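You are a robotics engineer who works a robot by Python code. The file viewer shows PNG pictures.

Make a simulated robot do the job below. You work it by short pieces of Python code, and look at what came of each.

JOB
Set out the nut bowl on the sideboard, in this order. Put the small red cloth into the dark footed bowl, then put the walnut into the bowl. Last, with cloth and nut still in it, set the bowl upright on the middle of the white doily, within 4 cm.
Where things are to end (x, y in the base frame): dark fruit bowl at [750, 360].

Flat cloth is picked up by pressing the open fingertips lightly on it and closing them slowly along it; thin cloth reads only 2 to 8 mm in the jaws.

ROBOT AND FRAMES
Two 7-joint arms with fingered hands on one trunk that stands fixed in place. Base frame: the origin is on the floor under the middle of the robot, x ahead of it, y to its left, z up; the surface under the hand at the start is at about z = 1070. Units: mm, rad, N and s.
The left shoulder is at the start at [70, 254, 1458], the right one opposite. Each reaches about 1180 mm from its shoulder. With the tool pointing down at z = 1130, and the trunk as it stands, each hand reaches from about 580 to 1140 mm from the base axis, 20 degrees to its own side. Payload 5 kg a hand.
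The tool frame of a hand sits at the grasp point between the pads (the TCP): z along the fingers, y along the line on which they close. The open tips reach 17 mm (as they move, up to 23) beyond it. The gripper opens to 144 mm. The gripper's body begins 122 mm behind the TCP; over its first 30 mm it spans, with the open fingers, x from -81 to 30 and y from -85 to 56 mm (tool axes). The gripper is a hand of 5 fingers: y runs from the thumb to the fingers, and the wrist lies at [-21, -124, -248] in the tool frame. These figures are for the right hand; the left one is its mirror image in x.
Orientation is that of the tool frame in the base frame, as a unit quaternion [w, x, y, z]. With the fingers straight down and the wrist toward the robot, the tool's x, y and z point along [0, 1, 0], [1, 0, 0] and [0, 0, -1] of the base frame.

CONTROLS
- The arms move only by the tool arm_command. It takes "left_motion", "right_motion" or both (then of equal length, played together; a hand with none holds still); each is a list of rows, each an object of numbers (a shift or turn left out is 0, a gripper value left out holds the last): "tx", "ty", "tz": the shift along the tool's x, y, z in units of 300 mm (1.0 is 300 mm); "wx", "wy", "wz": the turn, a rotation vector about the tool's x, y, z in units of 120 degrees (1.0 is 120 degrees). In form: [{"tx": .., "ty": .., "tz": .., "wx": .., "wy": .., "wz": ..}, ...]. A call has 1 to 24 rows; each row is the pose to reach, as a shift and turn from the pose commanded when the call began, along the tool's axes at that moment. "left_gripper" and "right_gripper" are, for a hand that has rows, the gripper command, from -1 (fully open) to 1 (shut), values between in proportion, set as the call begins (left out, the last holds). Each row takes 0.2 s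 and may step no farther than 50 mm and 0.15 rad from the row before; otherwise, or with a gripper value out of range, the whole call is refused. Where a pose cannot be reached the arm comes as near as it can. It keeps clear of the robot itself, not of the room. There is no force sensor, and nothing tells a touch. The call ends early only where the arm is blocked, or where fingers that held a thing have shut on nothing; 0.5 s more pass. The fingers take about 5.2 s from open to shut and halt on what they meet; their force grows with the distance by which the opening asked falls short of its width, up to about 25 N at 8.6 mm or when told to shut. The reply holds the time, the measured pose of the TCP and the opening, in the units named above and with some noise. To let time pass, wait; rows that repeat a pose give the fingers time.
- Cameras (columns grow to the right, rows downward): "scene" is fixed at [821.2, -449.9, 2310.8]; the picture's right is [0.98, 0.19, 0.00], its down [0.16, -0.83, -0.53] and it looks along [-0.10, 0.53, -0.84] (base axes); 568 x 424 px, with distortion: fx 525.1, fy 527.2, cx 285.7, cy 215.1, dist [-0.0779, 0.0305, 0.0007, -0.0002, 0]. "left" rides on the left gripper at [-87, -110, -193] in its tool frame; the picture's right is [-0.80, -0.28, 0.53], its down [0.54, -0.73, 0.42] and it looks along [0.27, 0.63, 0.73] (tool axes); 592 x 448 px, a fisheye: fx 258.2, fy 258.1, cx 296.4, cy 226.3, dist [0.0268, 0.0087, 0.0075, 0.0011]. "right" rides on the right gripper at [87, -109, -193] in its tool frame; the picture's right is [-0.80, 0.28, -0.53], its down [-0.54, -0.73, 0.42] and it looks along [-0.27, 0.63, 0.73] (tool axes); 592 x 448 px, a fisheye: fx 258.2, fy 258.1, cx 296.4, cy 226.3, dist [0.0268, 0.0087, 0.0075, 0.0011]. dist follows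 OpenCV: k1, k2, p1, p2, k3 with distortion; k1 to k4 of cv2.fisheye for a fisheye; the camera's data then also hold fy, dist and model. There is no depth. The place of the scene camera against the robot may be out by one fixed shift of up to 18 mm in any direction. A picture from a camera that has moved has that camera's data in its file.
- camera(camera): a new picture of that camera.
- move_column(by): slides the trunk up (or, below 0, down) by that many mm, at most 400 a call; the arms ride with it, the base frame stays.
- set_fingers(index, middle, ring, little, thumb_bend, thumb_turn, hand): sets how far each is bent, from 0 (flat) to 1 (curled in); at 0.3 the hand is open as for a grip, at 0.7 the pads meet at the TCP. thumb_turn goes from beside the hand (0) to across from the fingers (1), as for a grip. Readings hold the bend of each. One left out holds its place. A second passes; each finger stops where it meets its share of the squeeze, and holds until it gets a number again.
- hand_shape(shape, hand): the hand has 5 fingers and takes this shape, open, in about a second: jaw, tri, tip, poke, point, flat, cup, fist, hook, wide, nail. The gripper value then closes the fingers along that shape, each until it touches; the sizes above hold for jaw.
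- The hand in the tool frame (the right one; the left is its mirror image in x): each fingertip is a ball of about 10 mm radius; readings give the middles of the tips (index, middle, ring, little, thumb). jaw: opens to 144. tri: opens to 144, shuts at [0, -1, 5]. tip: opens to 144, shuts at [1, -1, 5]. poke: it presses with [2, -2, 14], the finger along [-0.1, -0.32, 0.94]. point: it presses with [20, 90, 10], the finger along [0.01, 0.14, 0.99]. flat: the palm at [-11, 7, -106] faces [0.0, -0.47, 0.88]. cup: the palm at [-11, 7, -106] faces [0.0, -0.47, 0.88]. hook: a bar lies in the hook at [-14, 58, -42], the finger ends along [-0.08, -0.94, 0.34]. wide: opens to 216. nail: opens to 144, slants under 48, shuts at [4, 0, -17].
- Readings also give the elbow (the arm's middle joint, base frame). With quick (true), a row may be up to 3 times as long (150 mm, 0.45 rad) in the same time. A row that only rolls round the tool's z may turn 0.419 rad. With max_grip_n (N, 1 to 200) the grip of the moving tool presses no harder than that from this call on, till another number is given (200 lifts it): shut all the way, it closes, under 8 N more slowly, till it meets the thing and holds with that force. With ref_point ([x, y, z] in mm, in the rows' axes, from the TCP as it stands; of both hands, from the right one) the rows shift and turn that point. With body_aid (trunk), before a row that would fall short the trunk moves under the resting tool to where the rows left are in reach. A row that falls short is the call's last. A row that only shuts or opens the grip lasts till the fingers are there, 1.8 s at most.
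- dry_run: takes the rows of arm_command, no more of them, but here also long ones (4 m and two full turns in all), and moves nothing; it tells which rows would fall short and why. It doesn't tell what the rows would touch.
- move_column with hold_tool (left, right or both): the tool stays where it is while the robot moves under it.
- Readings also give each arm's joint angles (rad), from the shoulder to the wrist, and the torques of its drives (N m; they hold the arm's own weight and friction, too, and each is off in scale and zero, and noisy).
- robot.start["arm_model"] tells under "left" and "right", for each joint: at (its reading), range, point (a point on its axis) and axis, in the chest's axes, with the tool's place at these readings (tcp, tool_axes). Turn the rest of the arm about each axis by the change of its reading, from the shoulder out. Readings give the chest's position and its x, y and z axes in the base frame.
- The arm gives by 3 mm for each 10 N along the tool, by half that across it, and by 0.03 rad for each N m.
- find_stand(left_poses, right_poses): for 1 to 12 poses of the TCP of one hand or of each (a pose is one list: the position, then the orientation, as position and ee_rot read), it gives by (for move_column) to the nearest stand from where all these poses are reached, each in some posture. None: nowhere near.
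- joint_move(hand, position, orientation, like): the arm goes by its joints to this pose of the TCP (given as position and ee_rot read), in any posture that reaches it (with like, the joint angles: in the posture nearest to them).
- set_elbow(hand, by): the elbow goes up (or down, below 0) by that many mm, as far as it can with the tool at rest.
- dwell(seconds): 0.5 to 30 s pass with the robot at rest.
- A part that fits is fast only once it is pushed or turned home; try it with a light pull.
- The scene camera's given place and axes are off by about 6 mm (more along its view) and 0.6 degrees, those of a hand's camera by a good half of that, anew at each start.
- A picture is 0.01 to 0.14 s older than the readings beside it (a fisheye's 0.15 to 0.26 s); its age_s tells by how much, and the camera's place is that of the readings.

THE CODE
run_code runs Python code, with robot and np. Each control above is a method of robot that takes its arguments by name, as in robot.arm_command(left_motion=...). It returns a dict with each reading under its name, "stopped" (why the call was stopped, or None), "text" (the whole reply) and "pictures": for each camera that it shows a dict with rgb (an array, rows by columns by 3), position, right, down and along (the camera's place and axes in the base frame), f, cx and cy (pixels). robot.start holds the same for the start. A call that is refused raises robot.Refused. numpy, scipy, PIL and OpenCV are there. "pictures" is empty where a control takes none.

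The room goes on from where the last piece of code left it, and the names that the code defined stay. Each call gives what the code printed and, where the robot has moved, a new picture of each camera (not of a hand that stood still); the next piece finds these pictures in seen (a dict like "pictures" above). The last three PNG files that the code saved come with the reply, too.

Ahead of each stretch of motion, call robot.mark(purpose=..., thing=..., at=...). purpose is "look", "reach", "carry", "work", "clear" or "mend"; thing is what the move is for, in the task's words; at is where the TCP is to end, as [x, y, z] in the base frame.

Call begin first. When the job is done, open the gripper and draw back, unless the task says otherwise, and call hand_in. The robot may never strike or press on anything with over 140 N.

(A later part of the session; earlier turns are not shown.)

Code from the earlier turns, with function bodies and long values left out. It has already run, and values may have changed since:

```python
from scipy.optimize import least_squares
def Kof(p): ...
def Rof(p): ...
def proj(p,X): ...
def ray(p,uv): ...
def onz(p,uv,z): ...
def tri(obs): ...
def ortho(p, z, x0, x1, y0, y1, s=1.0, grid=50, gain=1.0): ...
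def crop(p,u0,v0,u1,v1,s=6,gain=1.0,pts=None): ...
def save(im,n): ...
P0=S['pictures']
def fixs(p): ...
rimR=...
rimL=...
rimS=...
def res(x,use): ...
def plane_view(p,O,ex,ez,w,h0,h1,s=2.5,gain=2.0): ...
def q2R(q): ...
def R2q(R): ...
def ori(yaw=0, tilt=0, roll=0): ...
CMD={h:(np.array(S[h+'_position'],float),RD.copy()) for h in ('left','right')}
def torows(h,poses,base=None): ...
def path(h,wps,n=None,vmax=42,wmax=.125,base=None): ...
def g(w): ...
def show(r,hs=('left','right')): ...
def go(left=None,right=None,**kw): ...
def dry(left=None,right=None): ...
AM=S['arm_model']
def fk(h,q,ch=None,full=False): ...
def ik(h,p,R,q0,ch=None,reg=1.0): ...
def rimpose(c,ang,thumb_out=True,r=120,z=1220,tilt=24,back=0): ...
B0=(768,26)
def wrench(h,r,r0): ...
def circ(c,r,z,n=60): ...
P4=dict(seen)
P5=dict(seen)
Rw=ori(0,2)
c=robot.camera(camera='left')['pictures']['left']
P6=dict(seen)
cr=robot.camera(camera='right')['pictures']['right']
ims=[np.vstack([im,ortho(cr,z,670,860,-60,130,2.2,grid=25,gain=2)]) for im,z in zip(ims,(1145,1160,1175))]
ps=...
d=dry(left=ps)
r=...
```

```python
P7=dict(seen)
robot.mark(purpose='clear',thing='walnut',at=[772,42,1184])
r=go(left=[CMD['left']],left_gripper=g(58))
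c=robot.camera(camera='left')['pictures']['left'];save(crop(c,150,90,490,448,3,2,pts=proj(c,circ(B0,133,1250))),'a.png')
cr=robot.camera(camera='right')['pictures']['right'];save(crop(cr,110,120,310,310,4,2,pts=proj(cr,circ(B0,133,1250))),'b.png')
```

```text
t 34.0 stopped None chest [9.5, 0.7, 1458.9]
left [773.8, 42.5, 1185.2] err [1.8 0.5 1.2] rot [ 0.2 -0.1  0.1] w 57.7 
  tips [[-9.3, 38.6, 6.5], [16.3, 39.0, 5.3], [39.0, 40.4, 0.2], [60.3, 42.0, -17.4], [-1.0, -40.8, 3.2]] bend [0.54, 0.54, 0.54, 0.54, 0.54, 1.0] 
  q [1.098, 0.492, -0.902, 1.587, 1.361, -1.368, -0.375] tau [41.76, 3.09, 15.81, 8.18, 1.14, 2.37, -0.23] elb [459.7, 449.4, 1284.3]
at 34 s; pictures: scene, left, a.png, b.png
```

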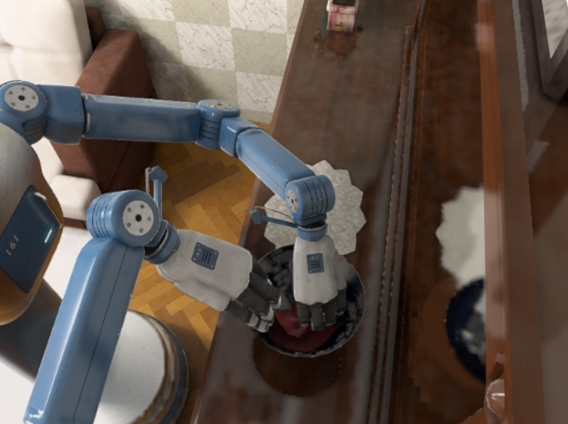

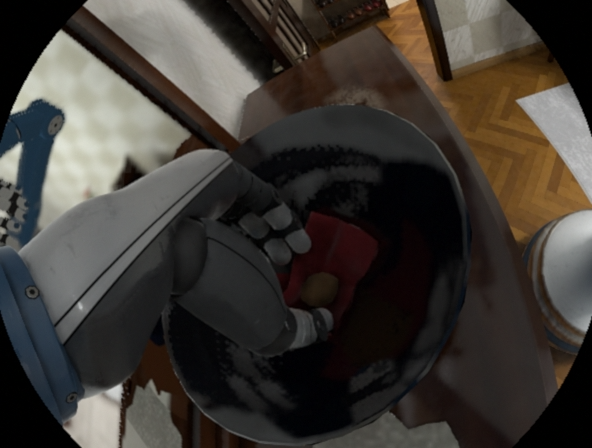

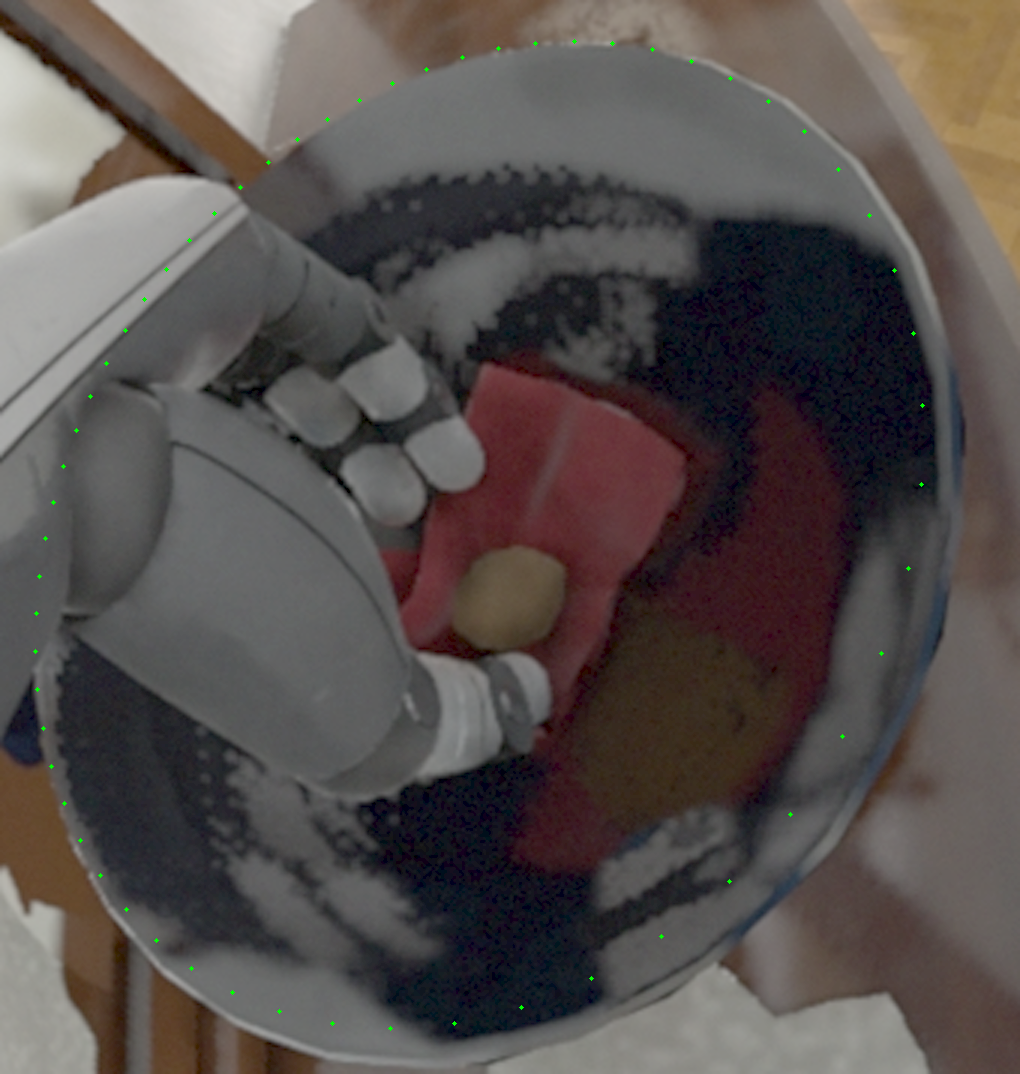

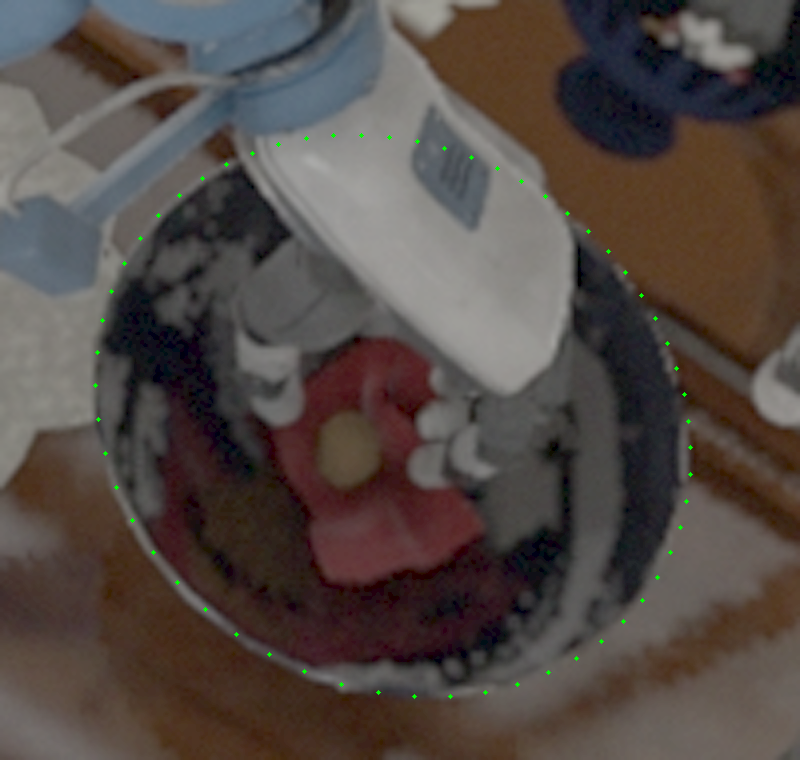

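```python
P8=dict(seen)
rim8=np.array([(300,142),(400,84),(500,51),(600,44),(700,60),(790,102),(860,165),(920,255),(955,360),(963,480),(945,610),(905,725),(840,840),(750,930),(640,1008),(520,1054),(400,1066),(290,1043),(190,988),(110,900),(55,790),(34,680)])/3+[150-.5,90-.5]
rim5=np.array([(46,415),(62,345),(130,240),(250,130),(365,50),(455,3),(75,465),(150,478),(250,455),(400,420),(570,355),(750,262),(870,197),(1000,75),(1025,10)])/4+[225-.5,-.5]
for use in ([(c,rim8),(P5['left'],rim5)],[(c,rim8),(P5['left'],rim5),(P0['left'],rimL),(P0['right'],rimR)]):
    def rs(x):
        o=[]
        for p,uv in use:
            poly=proj(p,circ(x[:2],x[3],x[2],720));o+=[np.min(np.linalg.norm(poly-u,axis=1)) for u in uv]
        return o
    f=least_squares(res,[768,26,1250,134],args=(use,),loss='soft_l1');print(f.x,np.std(f.fun))
for p,uv in ((c,rim8),(P0['right'],rimR),(P0['left'],rimL),(fixs(P0['scene']),rimS)):
    f=least_squares(lambda x:res([x[0],x[1],1249,x[2]],[(p,uv)]),[768,26,134]);print(f.x,np.std(f.fun))
B0=(766,27);B1=(751,358)
for ang in (-105,-112,-118,-122,-126,-130):
    q,e=ik('right',*rimpose(B0,ang,1),np.array(r['right_joint angles']),reg=.3);print(ang,np.round(q,2).tolist(),round(e,1),fk('right',q,full=True)[2][3])
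    d=robot.dry_run(right_motion=torows('right',[rimpose(B0,ang,1,back=80),rimpose(B0,ang,1)]),left_motion=torows('left',[((770,70,1290),ori(-80,5)),rimpose(B0,76,1,back=70)]));print('   ',d['text'].split('\n')[0][:190])
```

```text
[ 764.1   30.3 1249.8  134.3] 2.6848940628466935
[ 766.9   27.1 1249.   134.1] 3.110712619914946
[765.3  30.2 136. ] 0.65061813440199
[768.   26.9 132.4] 0.8901314632042806
[768.8  22.9 136.3] 1.7098567486121585
[772.9  24.8 134. ] 0.7792668878653302
-105 [2.08, 0.69, -2.46, 1.74, -2.81, -0.47, -1.83] 0.0 [ 408.8 -535.  1616.6]
    right hand would fall short: row 1, 2 (row 1: joint 7 at its end (1 is at the shoulder); short by 49.0 mm and 0.401 rad; another posture of the arm reaches the last pose; with body_aid the r
-112 [2.12, 0.72, -2.47, 1.86, -2.68, -0.29, -1.91] 0.0 [ 394.9 -546.9 1623.9]
    right hand would fall short: row 1, 2 (row 1: joint 7 at its end (1 is at the shoulder); short by 33.0 mm and 0.262 rad; another posture of the arm reaches the last pose; with body_aid the r
-118 [2.12, 0.76, -2.44, 1.95, -2.5, -0.12, -2.05] 0.0 [ 385.2 -560.2 1618.7]
    right hand would fall short: row 1, 2 (row 1: joint 7 at its end (1 is at the shoulder); short by 17.0 mm and 0.14 rad; another posture of the arm reaches the last pose; with body_aid the ro
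-122 [1.91, 0.9, -2.14, 2.01, -1.68, 0.15, -2.95] 0.0 [ 372.1 -600.7 1544.4]
    right hand would fall short: row 1, 2 (row 1: joint 7 at its end (1 is at the shoulder); short by 7.0 mm and 0.052 rad; another posture of the arm reaches the last pose; with body_aid the ro
-126 [1.39, 0.98, -1.49, 2.07, -1.96, 0.51, -2.84] 0.0 [ 354.7 -622.1 1407.6]
    every row is in reach
-130 [1.4, 0.98, -1.51, 2.12, -2.16, 0.55, -2.61] 0.0 [ 356.2 -621.2 1409.3]
    every row is in reach
at 34 s; pictures: scene
```

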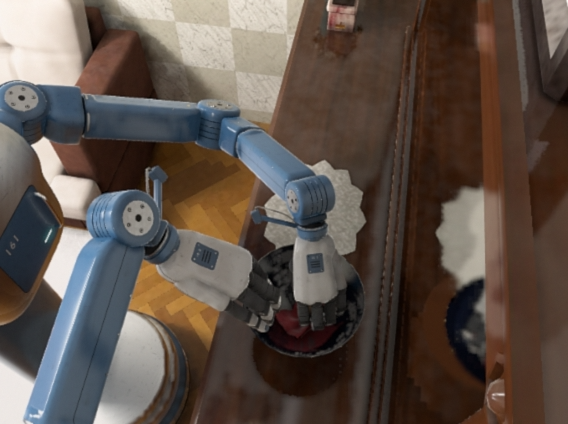

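```python
def follow(h,poses,q):
    out=[];rg=np.array(AM[h]['range'])
    for p,R in poses:
        q,e=ik(h,p,R,np.array(q),reg=2);out.append((q,e))
    return out
for name,h,ang,to in (('B','right',-90,0),('B','right',-80,0),('B','right',-100,0),('A','right',-130,1),('A','left',50,0),('B','left',90,1)):
    pre=rimpose(B0,ang,to,back=75)
    ps=path(h,[pre],n=12)
    ks=[rimpose(B0,ang,to),rimpose(B0,ang,to,z=1255),rimpose((758,140),ang,to,z=1255),rimpose((755,250),ang,to,z=1255),rimpose(B1,ang,to,z=1255),rimpose(B1,ang,to),rimpose(B1,ang,to,back=110)]
    o=follow(h,ps+ks,r[h+'_joint angles'])
    print(name,h,ang,to,robot.dry_run(**{h+'_motion':torows(h,[pre]+ks)})['text'].split('\n')[0][:150])
    for i in (11,12,16,17,18):
        q,e=o[i];F=fk(h,q,full=True)[2];print('   ',np.round(q,2).tolist(),round(e,1),F[3],F[5])
```

```text
B right -90 0 right hand would fall short: row 5, 6, 7, 8 (row 5: the arm would meet the other arm; short by 32.0 mm and 0.0 rad; the last pose is in reach with the
    [1.61, 0.51, -1.4, 1.53, -1.67, 1.96, -0.59] 0.0 [ 492.8 -453.3 1481.1] [ 744.6 -111.  1565.8]
    [1.54, 0.47, -1.44, 1.53, -1.72, 1.88, -0.54] 0.0 [ 501.2 -435.6 1447.8] [ 744.6  -80.5 1497.3]
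    [1.61, -0.2, -1.44, 0.94, -1.71, 1.9, -0.45] 0.0 [ 519.9 -125.3 1481.3] [ 729.6  250.5 1532.3]
    [1.57, -0.2, -1.47, 0.96, -1.73, 1.86, -0.44] 0.0 [ 521.2 -127.8 1462.2] [ 729.6  250.5 1497.3]
    [1.69, -0.11, -1.42, 1.04, -1.63, 1.96, -0.44] 0.0 [ 526.5 -168.9 1519.3] [ 729.6  205.8 1597.8]
B right -80 0 right hand would fall short: row 5, 6, 7, 8 (row 5: the arm would meet the other arm; short by 36.0 mm and 0.0 rad; the last pose is in reach with the
    [1.59, 0.48, -1.36, 1.44, -1.75, 1.94, -0.83] 0.0 [ 499.5 -439.2 1473.4] [ 768.9 -112.6 1565.8]
    [1.51, 0.45, -1.4, 1.47, -1.8, 1.88, -0.77] 0.0 [ 505.1 -425.5 1439. ] [ 763.6  -82.5 1497.3]
    [1.6, -0.23, -1.41, 0.86, -1.79, 1.88, -0.7] 0.0 [ 516.5 -113.4 1477.3] [ 748.6  248.4 1532.3]
    [1.56, -0.22, -1.44, 0.87, -1.81, 1.85, -0.68] 0.0 [ 517.8 -116.2 1457.9] [ 748.6  248.5 1497.3]
    [1.67, -0.15, -1.37, 0.92, -1.75, 1.95, -0.72] 0.0 [ 523.9 -150.7 1510.2] [ 756.4  204.4 1597.8]
B right -100 0 right hand would fall short: row 5, 6, 7, 8 (row 5: the arm would meet the other arm; short by 23.0 mm and 0.0 rad; the last pose is in reach with the
    [1.64, 0.54, -1.44, 1.6, -1.58, 1.95, -0.34] 0.0 [ 487.5 -462.7 1491.8] [ 721.  -105.2 1565.8]
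    [1.57, 0.49, -1.48, 1.59, -1.64, 1.88, -0.31] 0.0 [ 498.6 -441.9 1459.1] [ 726.3  -75.1 1497.3]
    [1.63, -0.19, -1.48, 1.0, -1.61, 1.89, -0.21] 0.0 [ 521.  -131.1 1488.4] [ 711.3  255.8 1532.3]
    [1.59, -0.18, -1.5, 1.02, -1.63, 1.86, -0.2] 0.0 [ 522.5 -133.2 1469.4] [ 711.3  255.9 1497.3]
    [1.71, -0.09, -1.44, 1.12, -1.54, 1.96, -0.18] 0.0 [ 527.1 -177.3 1525.1] [ 703.5  211.8 1597.8]
A right -130 1 right hand would fall short: row 6, 7, 8 (row 6: the arm would meet the other arm; short by 100.0 mm and 0.0 rad; the last pose is in reach with the t
    [1.4, 1.04, -1.35, 2.18, -1.97, 0.66, -2.72] 0.0 [ 332.4 -639.6 1418.7] [ 547.7 -266.3 1464.7]
    [1.29, 0.97, -1.38, 2.12, -2.13, 0.61, -2.67] 0.0 [ 352.7 -619.1 1381.2] [ 567.3 -243.  1396.2]
    [1.32, 0.25, -1.36, 1.87, -2.51, 0.98, -2.28] 0.0 [ 518.2 -336.3 1350.1] [ 552.3   88.  1431.2]
    [1.27, 0.26, -1.39, 1.86, -2.57, 0.95, -2.27] 0.0 [ 512.  -338.  1328.1] [ 552.3   88.  1396.2]
    [1.4, 0.31, -1.3, 1.99, -2.41, 1.07, -2.27] 0.0 [ 519.2 -365.6 1387.4] [ 523.6   53.8 1496.7]
A left 50 0 every row is in reach
    [1.43, 0.36, -1.04, 1.19, 1.0, -1.96, 1.51] 0.0 [ 515.6  391.5 1412.2] [ 838.4  146.4 1565.9]
    [1.33, 0.37, -1.06, 1.29, 0.98, -1.92, 1.59] 0.0 [ 507.6  395.8 1368.4] [ 818.8  123.  1497.4]
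    [1.33, 0.8, -0.97, 1.28, 1.05, -1.84, 1.18] 0.0 [ 409.8  570.9 1394.6] [ 803.8  454.  1532.4]
    [1.28, 0.81, -0.98, 1.29, 1.04, -1.79, 1.19] 0.0 [ 404.2  573.4 1379.3] [ 803.8  454.  1497.4]
    [1.47, 0.74, -0.99, 1.07, 1.02, -1.86, 1.03] 0.0 [ 433.8  549.  1439. ] [ 832.5  488.3 1597.9]
B left 90 1 every row is in reach
    [1.02, 0.63, -0.57, 1.41, 1.9, -1.51, -0.95] 0.0 [ 415.9  514.7 1278.1] [ 787.3  392.  1464.8]
    [0.93, 0.6, -0.6, 1.42, 1.86, -1.43, -1.01] 0.0 [ 406.3  501.8 1244.7] [ 787.3  361.5 1396.3]
    [1.05, 0.84, -0.48, 0.97, 2.0, -1.87, -1.38] 0.0 [ 364.8  592.8 1322.5] [ 772.3  692.5 1431.3]
    [1.0, 0.84, -0.49, 0.96, 1.99, -1.85, -1.43] 0.0 [ 360.1  591.2 1308.9] [ 772.3  692.5 1396.3]
    [1.24, 0.87, -0.6, 0.82, 2.04, -1.96, -1.4] 0.0 [ 378.4  598.7 1380.4] [ 772.3  737.3 1496.8]
at 34 s; pictures: scene
```

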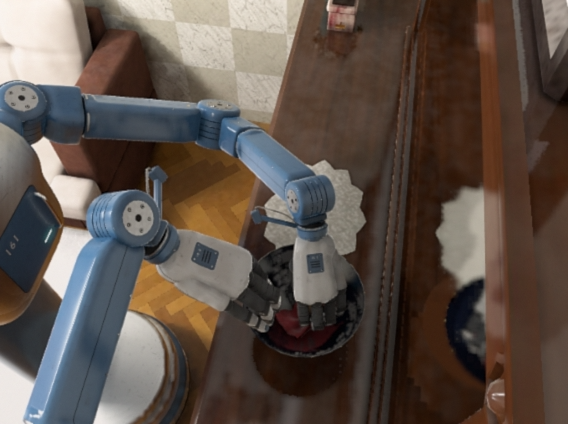

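```python
B0=np.array([766.5,27.5]);B1=np.array([751,358.])
def GL(c,z=1221,back=0):
    p,R=rimpose(c,90,1,r=119.5,z=z,tilt=24,back=back);return p+[-10,0,0],R
def GR(c,z=1221,back=0):
    p,R=rimpose(c,-90,0,r=119.5,z=z,tilt=24,back=back);return p+[8,0,0],R
pl=path('left',[((770,52,1262),ori(-76,2)),((763,110,1300),ori(-84,13)),GL(B0,back=78)],n=16)
pr=path('right',[((722,-125,1372),ori(-55,-16)),GR(B0,back=78)],n=16)
d=dry(left=pl+[GL(B0),GL(B0,1255),GL(B1,1255),GL(B1),GL(B1,back=100)],right=pr+[GR(B0),GR(B0,1255),GR(B1,1255),GR(B1),GR(B1,back=100)])
if d['text'].startswith('every'):
    robot.mark(purpose='reach',thing='dark footed bowl',at=[float(v) for v in GL(B0)[0]])
    r=go(left=pl,right=pr,left_gripper=g(56),right_gripper=g(56))
```

```text
every row is in reach
left fingertips at the last pose, as now bent (base frame): [[732.0, 480.0, 1323.0], [757.0, 481.0, 1324.0], [780.0, 482.0, 1328.0], [801.0, 487.0, 1345.0], [741.0, 554.0, 1292.0]]
right fingertips at the last pose, as now bent (base frame): [[766.0, 124.0, 1276.0], [741.0, 124.0, 1274.0], [718.0, 120.0, 1279.0], [696.0, 113.0, 1304.0], [757.0, 273.0, 1344.0]]
t 38.3 stopped None chest [9.9, 1.2, 1458.1]
left [755.7, 178.5, 1292.3] err [-0.8 -0.2  0. ] rot [-0.1  0.1  0.1] w 56.4 
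  tips [[-9.1, 37.9, 6.2], [15.7, 37.5, 4.7], [38.7, 39.3, -0.1], [61.0, 41.8, -17.1], [0.6, -40.5, 3.8]] bend [0.54, 0.54, 0.55, 0.54, 0.55, 1.0] 
  q [0.995, 0.66, -0.555, 1.48, 1.913, -1.494, -0.92] tau [41.06, 9.29, 13.71, 9.49, 2.83, 2.26, -0.35] elb [404.9, 527.5, 1275.9]
right [771.2, -125.4, 1293.7] err [-3.3 -1.7  1.4] rot [-0.2  0.  -0.1] w 56.1 
  tips [[8.0, 37.5, 6.2], [-14.9, 39.0, 4.9], [-39.1, 39.4, 0.2], [-60.2, 41.6, -17.7], [-0.4, -40.2, 4.2]] bend [0.55, 0.54, 0.54, 0.54, 0.55, 1.0] 
  q [1.861, 0.52, -1.744, 1.541, -1.45, 1.745, -0.583] tau [44.52, -2.15, 16.39, -4.63, -0.68, 0.96, 0.09] elb [479.9, -458.4, 1571.9]
at 38 s; pictures: scene, right, left
```

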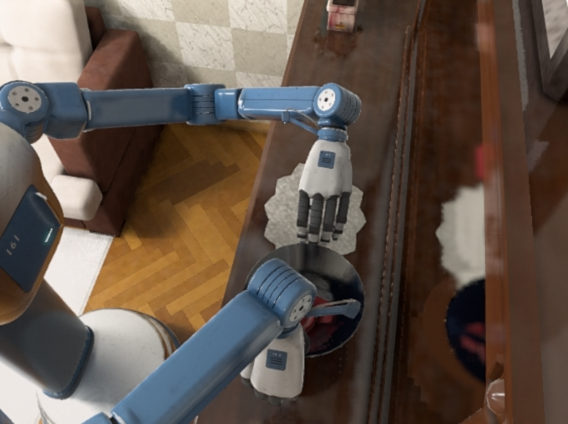

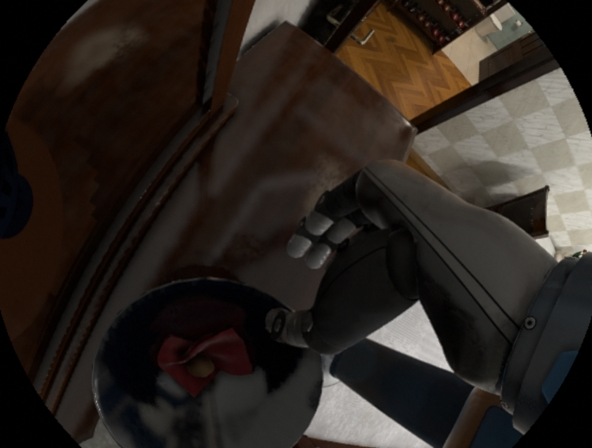

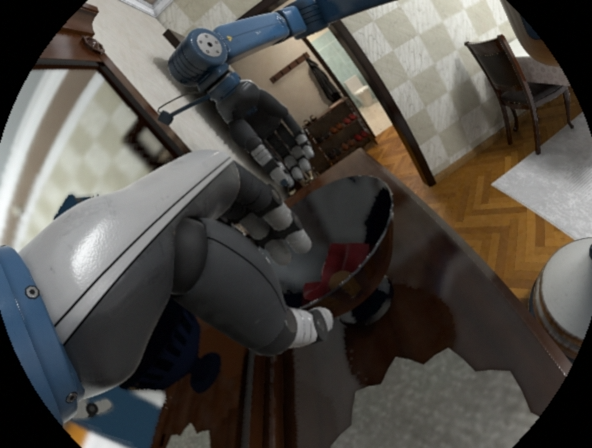

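```python
P9=dict(seen)
pts=circ(B0,134.5,1249)
save(crop(P9['right'],70,200,370,448,3.5,2,pts=proj(P9['right'],pts)),'a.png')
save(crop(P9['left'],240,150,420,360,5,1.8,pts=proj(P9['left'],pts)),'b.png')
```

```text
at 38 s; pictures: a.png, b.png
```

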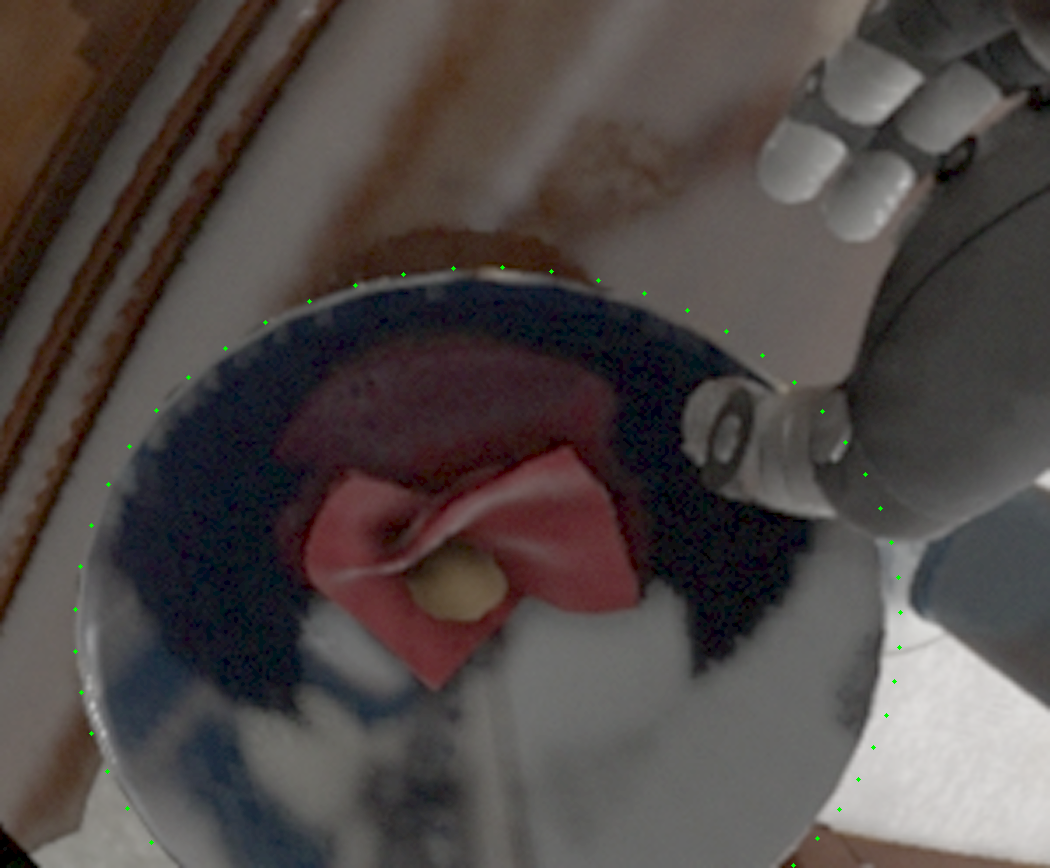

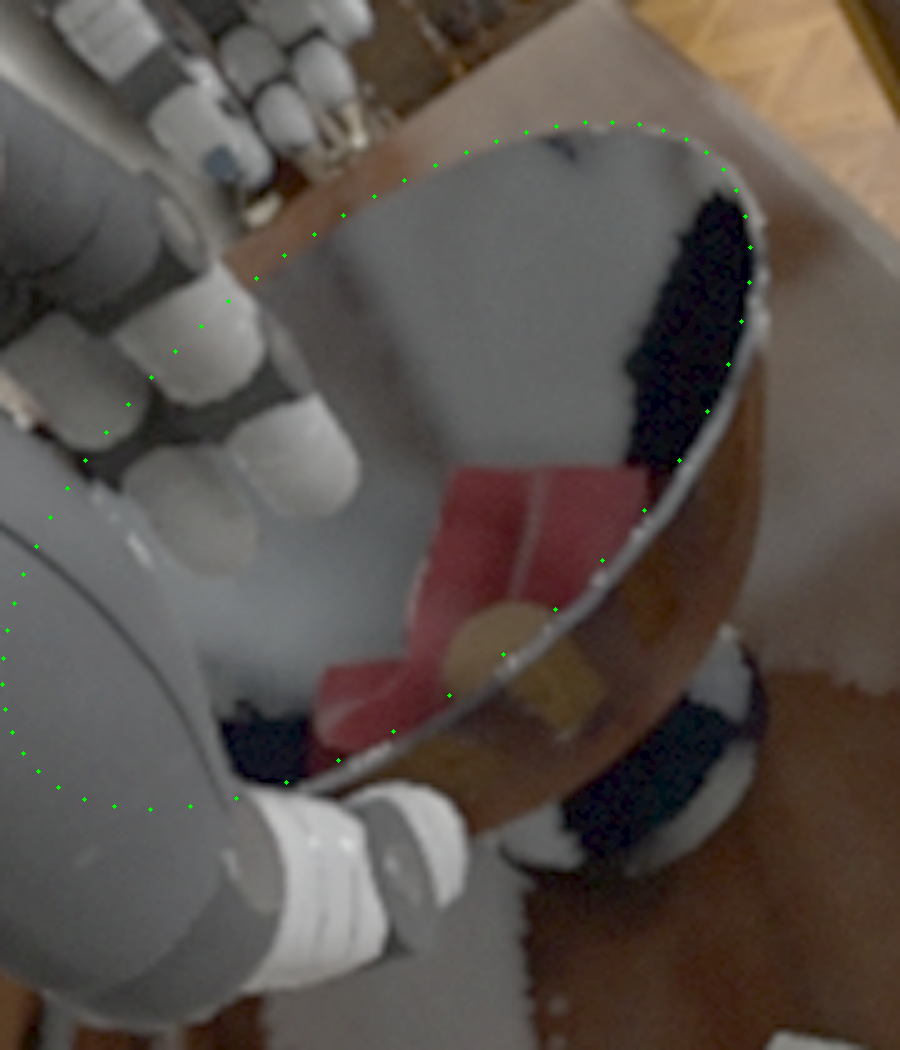

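```python
CMD['right']=(CMD['right'][0]+np.array([-2.8,-1.5,1.2]),CMD['right'][1])
B0=np.array([766.5,29.5])
r=go(left=path('left',[GL(B0,1220)],n=6),right=path('right',[GR(B0,1220)],n=6),left_gripper=g(40),right_gripper=g(40))
rg0=r
cl=robot.camera(camera='left')['pictures']['left'];cr=robot.camera(camera='right')['pictures']['right']
pts=circ(B0,133,1248,120)
save(crop(cr,20,150,400,448,3,2,pts=proj(cr,pts)),'a.png')
save(crop(cl,190,90,400,370,4,1.8,pts=proj(cl,pts)),'b.png')
```

```text
t 39.9 stopped None chest [9.3, 0.8, 1457.9]
left [755.8, 149.8, 1220.6] err [-0.7  0.8  0.6] rot [-0.1  0.2 -0. ] w 39.9 
  tips [[-8.6, 30.3, 5.9], [16.1, 30.0, 5.1], [39.0, 30.7, 0.1], [61.2, 33.3, -17.3], [-0.8, -30.3, 4.1]] bend [0.59, 0.59, 0.59, 0.59, 0.59, 1.0] 
  q [0.913, 0.634, -0.593, 1.491, 1.869, -1.417, -0.977] tau [39.59, 9.41, 14.3, 10.31, 2.9, 2.14, -0.33] elb [395.3, 515.1, 1243.7]
right [775.9, -88.3, 1219.1] err [ 1.4  1.7 -0.9] rot [-0.2  0.1 -0.1] w 41.7 
  tips [[7.9, 30.6, 6.6], [-15.1, 29.9, 4.7], [-39.7, 31.0, -0.5], [-60.7, 33.7, -17.3], [-1.1, -31.1, 3.9]] bend [0.59, 0.59, 0.59, 0.59, 0.58, 1.0] 
  q [1.787, 0.459, -1.789, 1.532, -1.491, 1.658, -0.525] tau [45.73, -2.32, 17.6, -2.4, -0.46, 1.23, 0.03] elb [496.1, -429.1, 1542.3]
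at 40 s; pictures: scene, right, left, a.png, b.png
```

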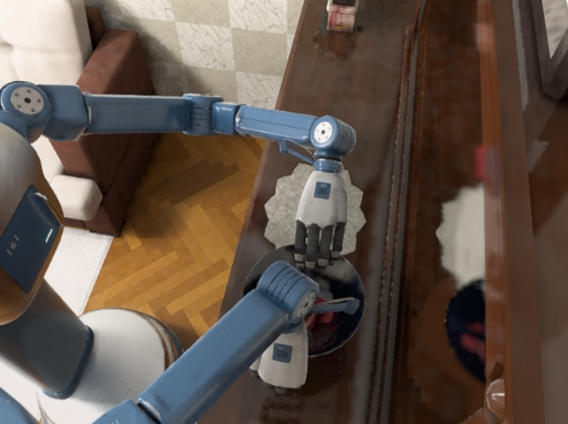

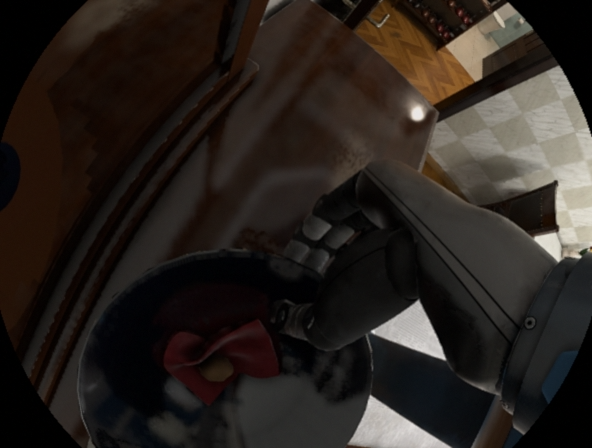

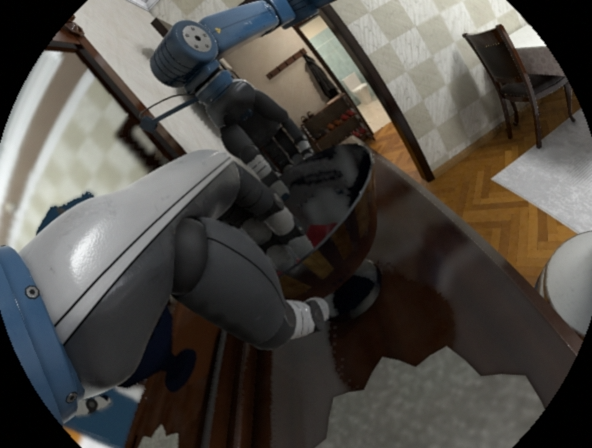

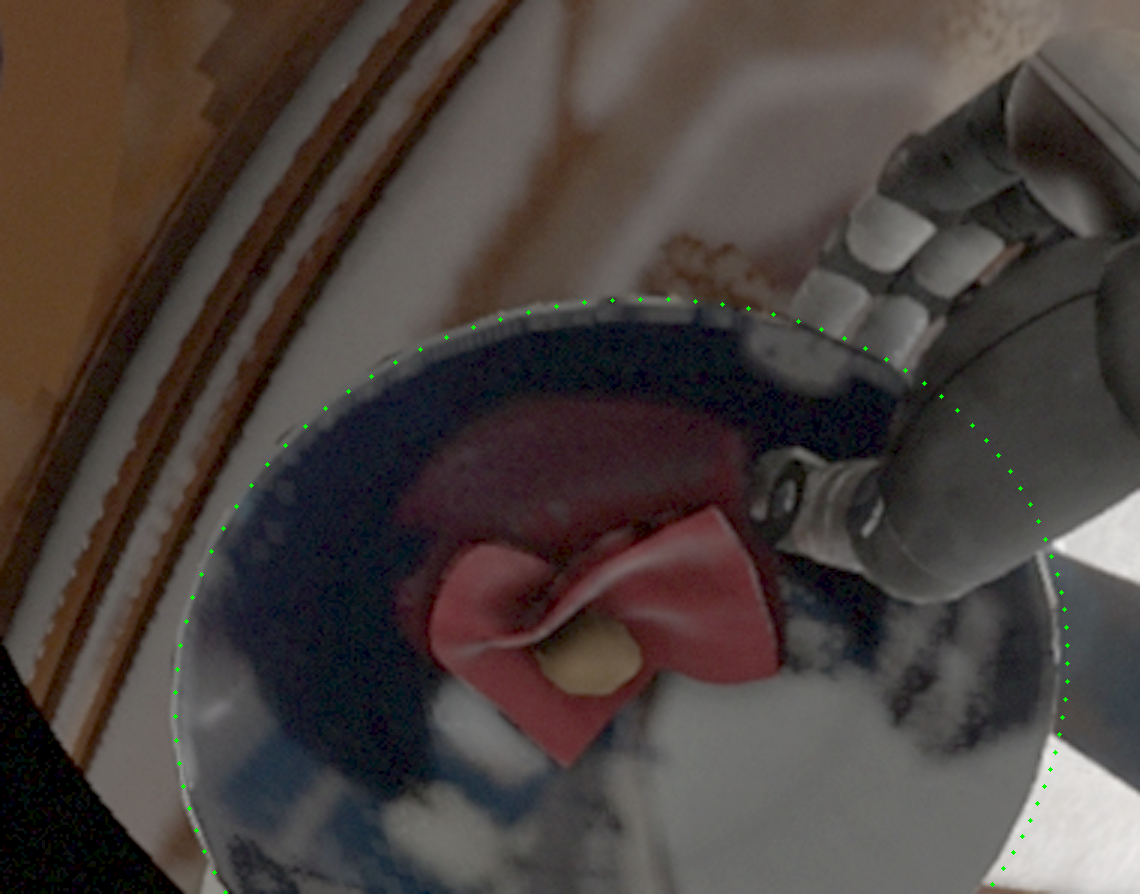

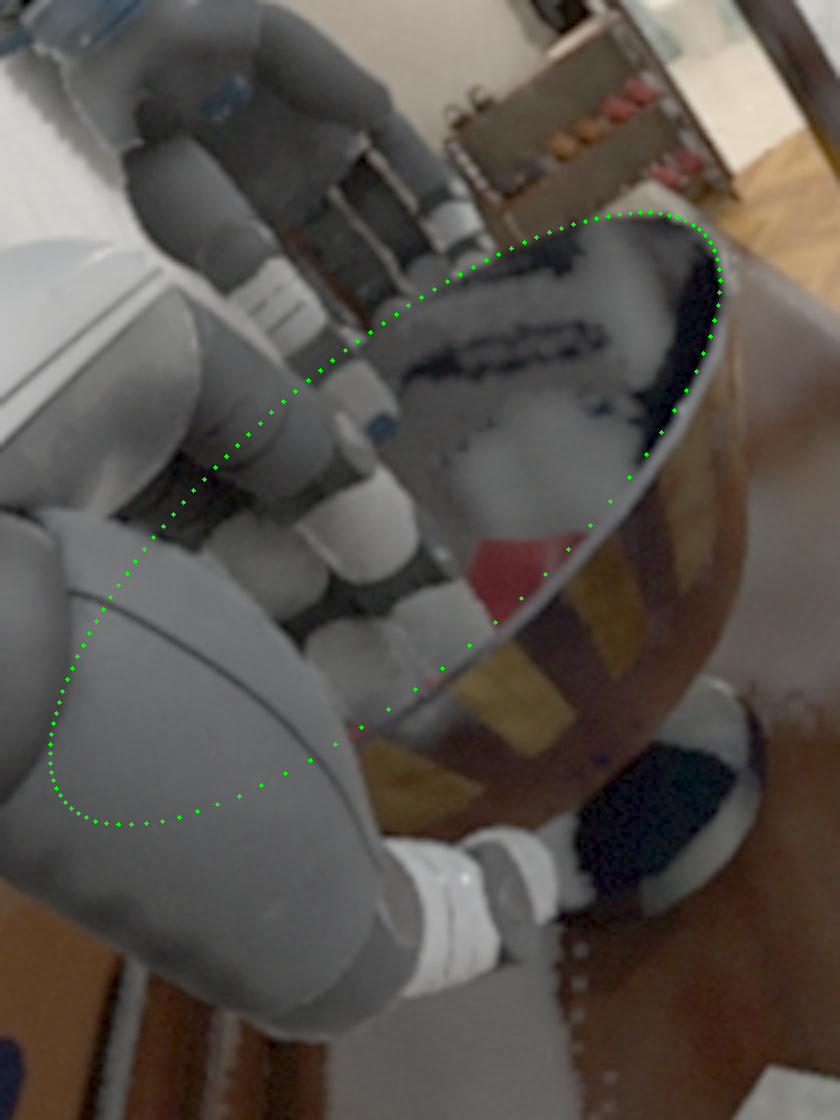

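```python
PA={'left':cl,'right':cr,'scene':seen['scene']}
r=go(left=[CMD['left']]*2,right=[CMD['right']]*2,left_gripper=1,right_gripper=1,max_grip_n=25)
rg1=r
for h in ('left','right'): print(wrench(h,r,rg0))
def look(c,dz=0):
    cl=robot.camera(camera='left')['pictures']['left'];cr=robot.camera(camera='right')['pictures']['right']
    pts=np.vstack([circ(c,133,1248+dz,120),circ(c,56,1072+dz,40)])
    save(crop(cr,20,150,400,448,3,2,pts=proj(cr,pts)),'a.png')
    save(crop(cl,190,90,420,370,4,1.8,pts=proj(cl,pts)),'b.png')
    return cl,cr
cl1,cr1=look(B0)
```

```text
t 42.8 stopped None chest [10.0, 0.0, 1457.5]
left [757.2, 148.3, 1220.7] err [ 0.7 -0.7  0.7] rot [-0.1  0.1 -0. ] w 3.5 
  tips [[-8.7, 15.3, 5.1], [15.9, 8.8, 4.4], [39.0, 17.2, -0.4], [59.7, 25.4, -16.6], [0.4, -7.0, 3.3]] bend [0.67, 0.7, 0.66, 0.64, 0.71, 1.0] 
  q [0.911, 0.632, -0.593, 1.489, 1.871, -1.417, -0.983] tau [40.74, 10.5, 15.03, 8.91, 2.67, 1.82, -0.36] elb [396.9, 516.5, 1240.5]
right [775.9, -88.8, 1218.8] err [ 1.4  1.2 -1.2] rot [-0.3 -0.   0.2] w 0.1 
  tips [[7.0, 5.8, 5.5], [-15.2, 7.6, 4.5], [-39.3, 6.2, -0.3], [-61.7, 5.6, -17.0], [-0.3, -11.9, 3.9]] bend [0.71, 0.71, 0.71, 0.71, 0.69, 1.0] 
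  q [1.787, 0.459, -1.789, 1.534, -1.494, 1.656, -0.529] tau [47.1, -1.32, 18.4, -2.99, -0.77, 1.01, 0.37] elb [495.6, -433.4, 1545.3]
(array([-1.9, -1.8, -0.5]), [1.15, 1.09, 0.73, -1.4, -0.23, -0.32, -0.03], [0.68, -0.06, 0.47, 0.22, 0.18, 0.11, 0.02])
(array([-1. ,  0.8, -1.8]), [1.37, 1.0, 0.8, -0.59, -0.31, -0.22, 0.34], [0.7, 0.04, 0.45, -0.09, -0.03, 0.0, 0.01])
at 43 s; pictures: scene, right, left, a.png, b.png
```

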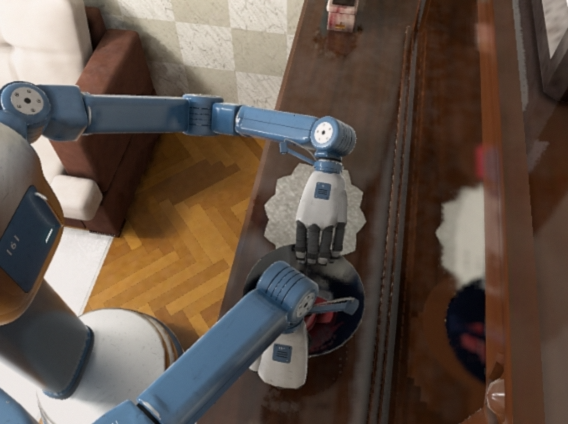

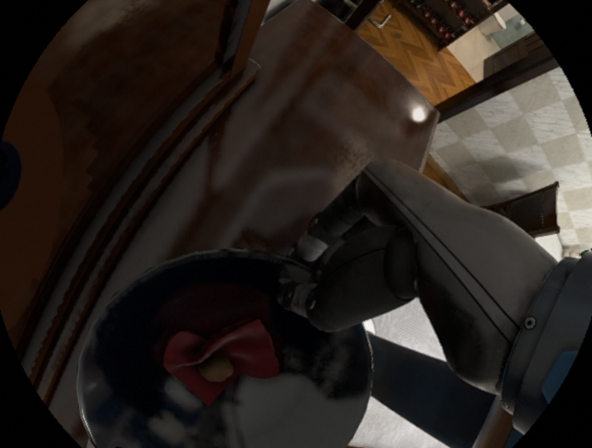

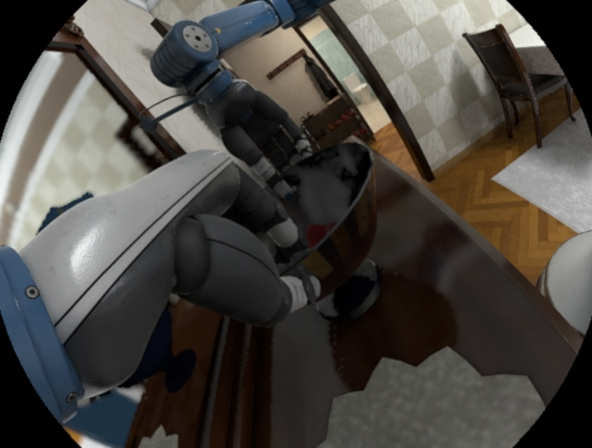

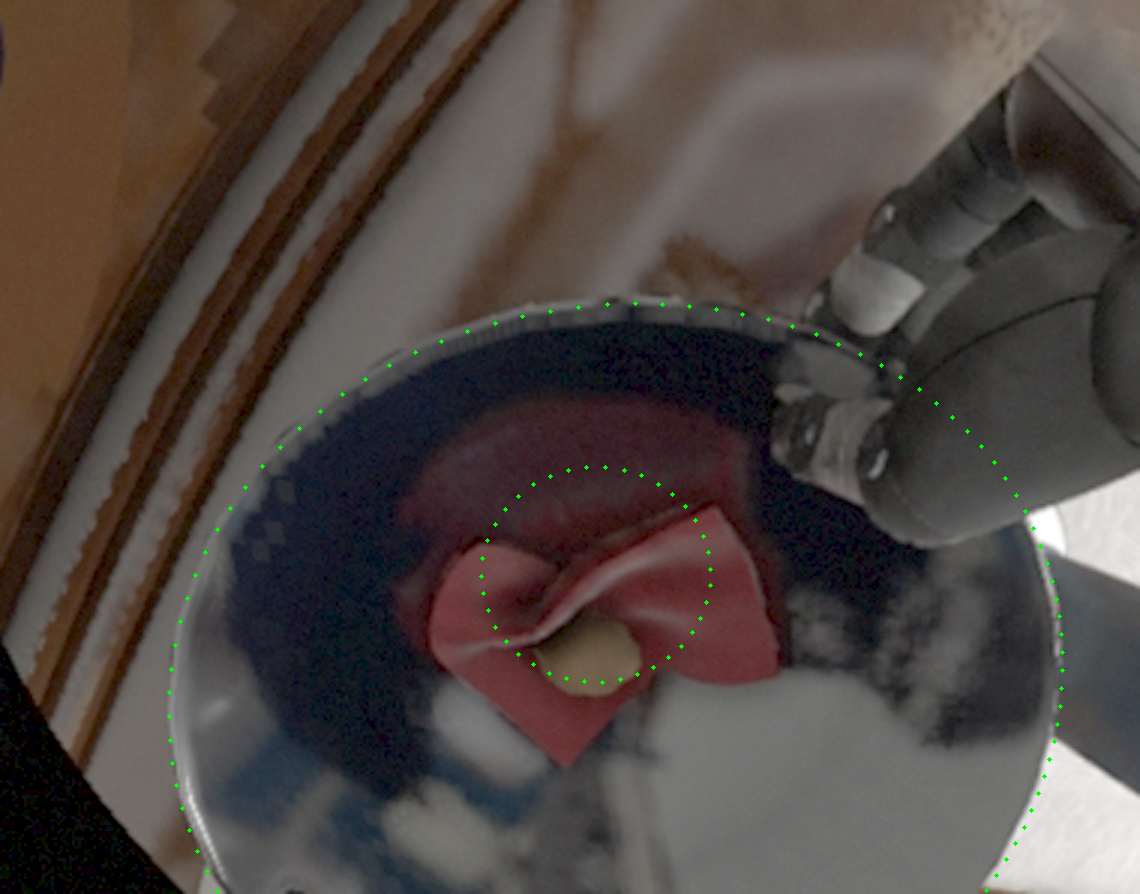

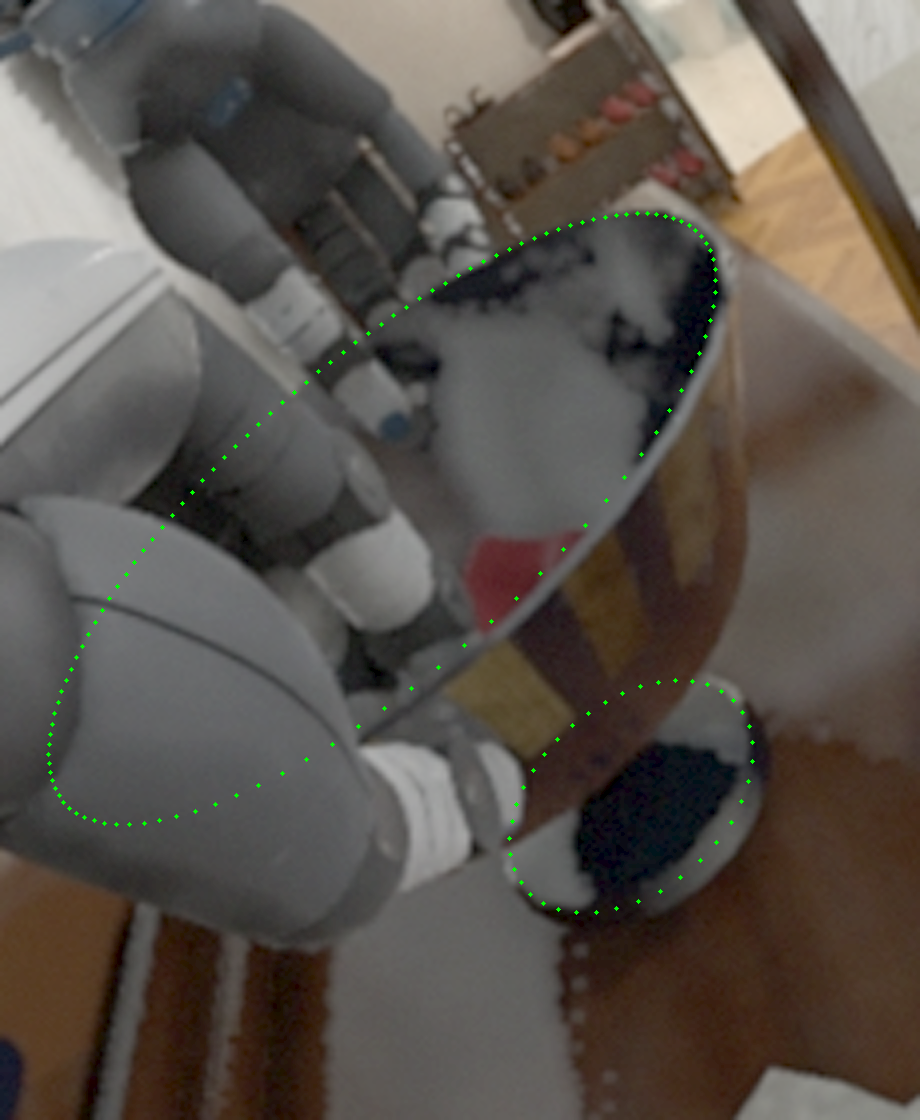

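```python
L0,R0=CMD['left'],CMD['right']
def both(ds): return dict(left=[(L0[0]+np.array(d,float),L0[1]) for d in ds],right=[(R0[0]+np.array(d,float),R0[1]) for d in ds])
DB=np.array([750.5,358.5])-np.array([766.5,28.5])
robot.mark(purpose='carry',thing='dark footed bowl',at=[float(v) for v in L0[0]+[*DB,2]])
r=go(**both([(0,0,z) for z in (2,5,9,14,18)]))
rg2=r
for h in ('left','right'): print(wrench(h,r,rg0))
cl2,cr2=look(B0,17)
```

```text
t 44.3 stopped None chest [10.3, 0.3, 1457.5]
left [757.8, 150.3, 1236.8] err [ 1.3  1.3 -1.2] rot [0.1 0.  0.2] w 2.3 
  tips [[-7.6, 14.2, 5.1], [15.3, 4.3, 3.9], [38.1, 14.4, -1.6], [59.9, 21.5, -16.6], [-4.0, -8.4, 2.9]] bend [0.68, 0.71, 0.69, 0.66, 0.71, 1.0] 
  q [0.93, 0.635, -0.588, 1.501, 1.871, -1.426, -0.951] tau [43.37, 4.82, 14.65, 11.75, 4.5, 3.21, -0.18] elb [397.7, 514.0, 1249.5]
right [776.3, -92.9, 1238.4] err [ 1.8 -2.9  0.4] rot [-0.6 -0.1 -0. ] w 0.1 
  tips [[11.0, 8.2, 7.7], [-15.2, 7.6, 4.5], [-39.7, 6.4, 0.8], [-61.7, 5.6, -17.0], [1.7, -7.9, 3.2]] bend [0.69, 0.71, 0.71, 0.71, 0.7, 1.0] 
  q [1.806, 0.463, -1.778, 1.529, -1.48, 1.681, -0.538] tau [48.78, -6.37, 21.29, -3.33, 0.22, -0.79, 0.02] elb [493.5, -432.4, 1554.5]
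(array([-1.8,  6.5, -4.1]), [3.78, -4.59, 0.35, 1.44, 1.6, 1.07, 0.15], [0.68, -0.06, 0.47, 0.21, 0.18, 0.12, 0.02])
(array([-4.1, -7.1, -3. ]), [3.05, -4.05, 3.69, -0.93, 0.68, -2.02, -0.01], [0.7, 0.04, 0.45, -0.1, -0.03, 0.0, 0.01])
at 44 s; pictures: scene, right, left, a.png, b.png
```

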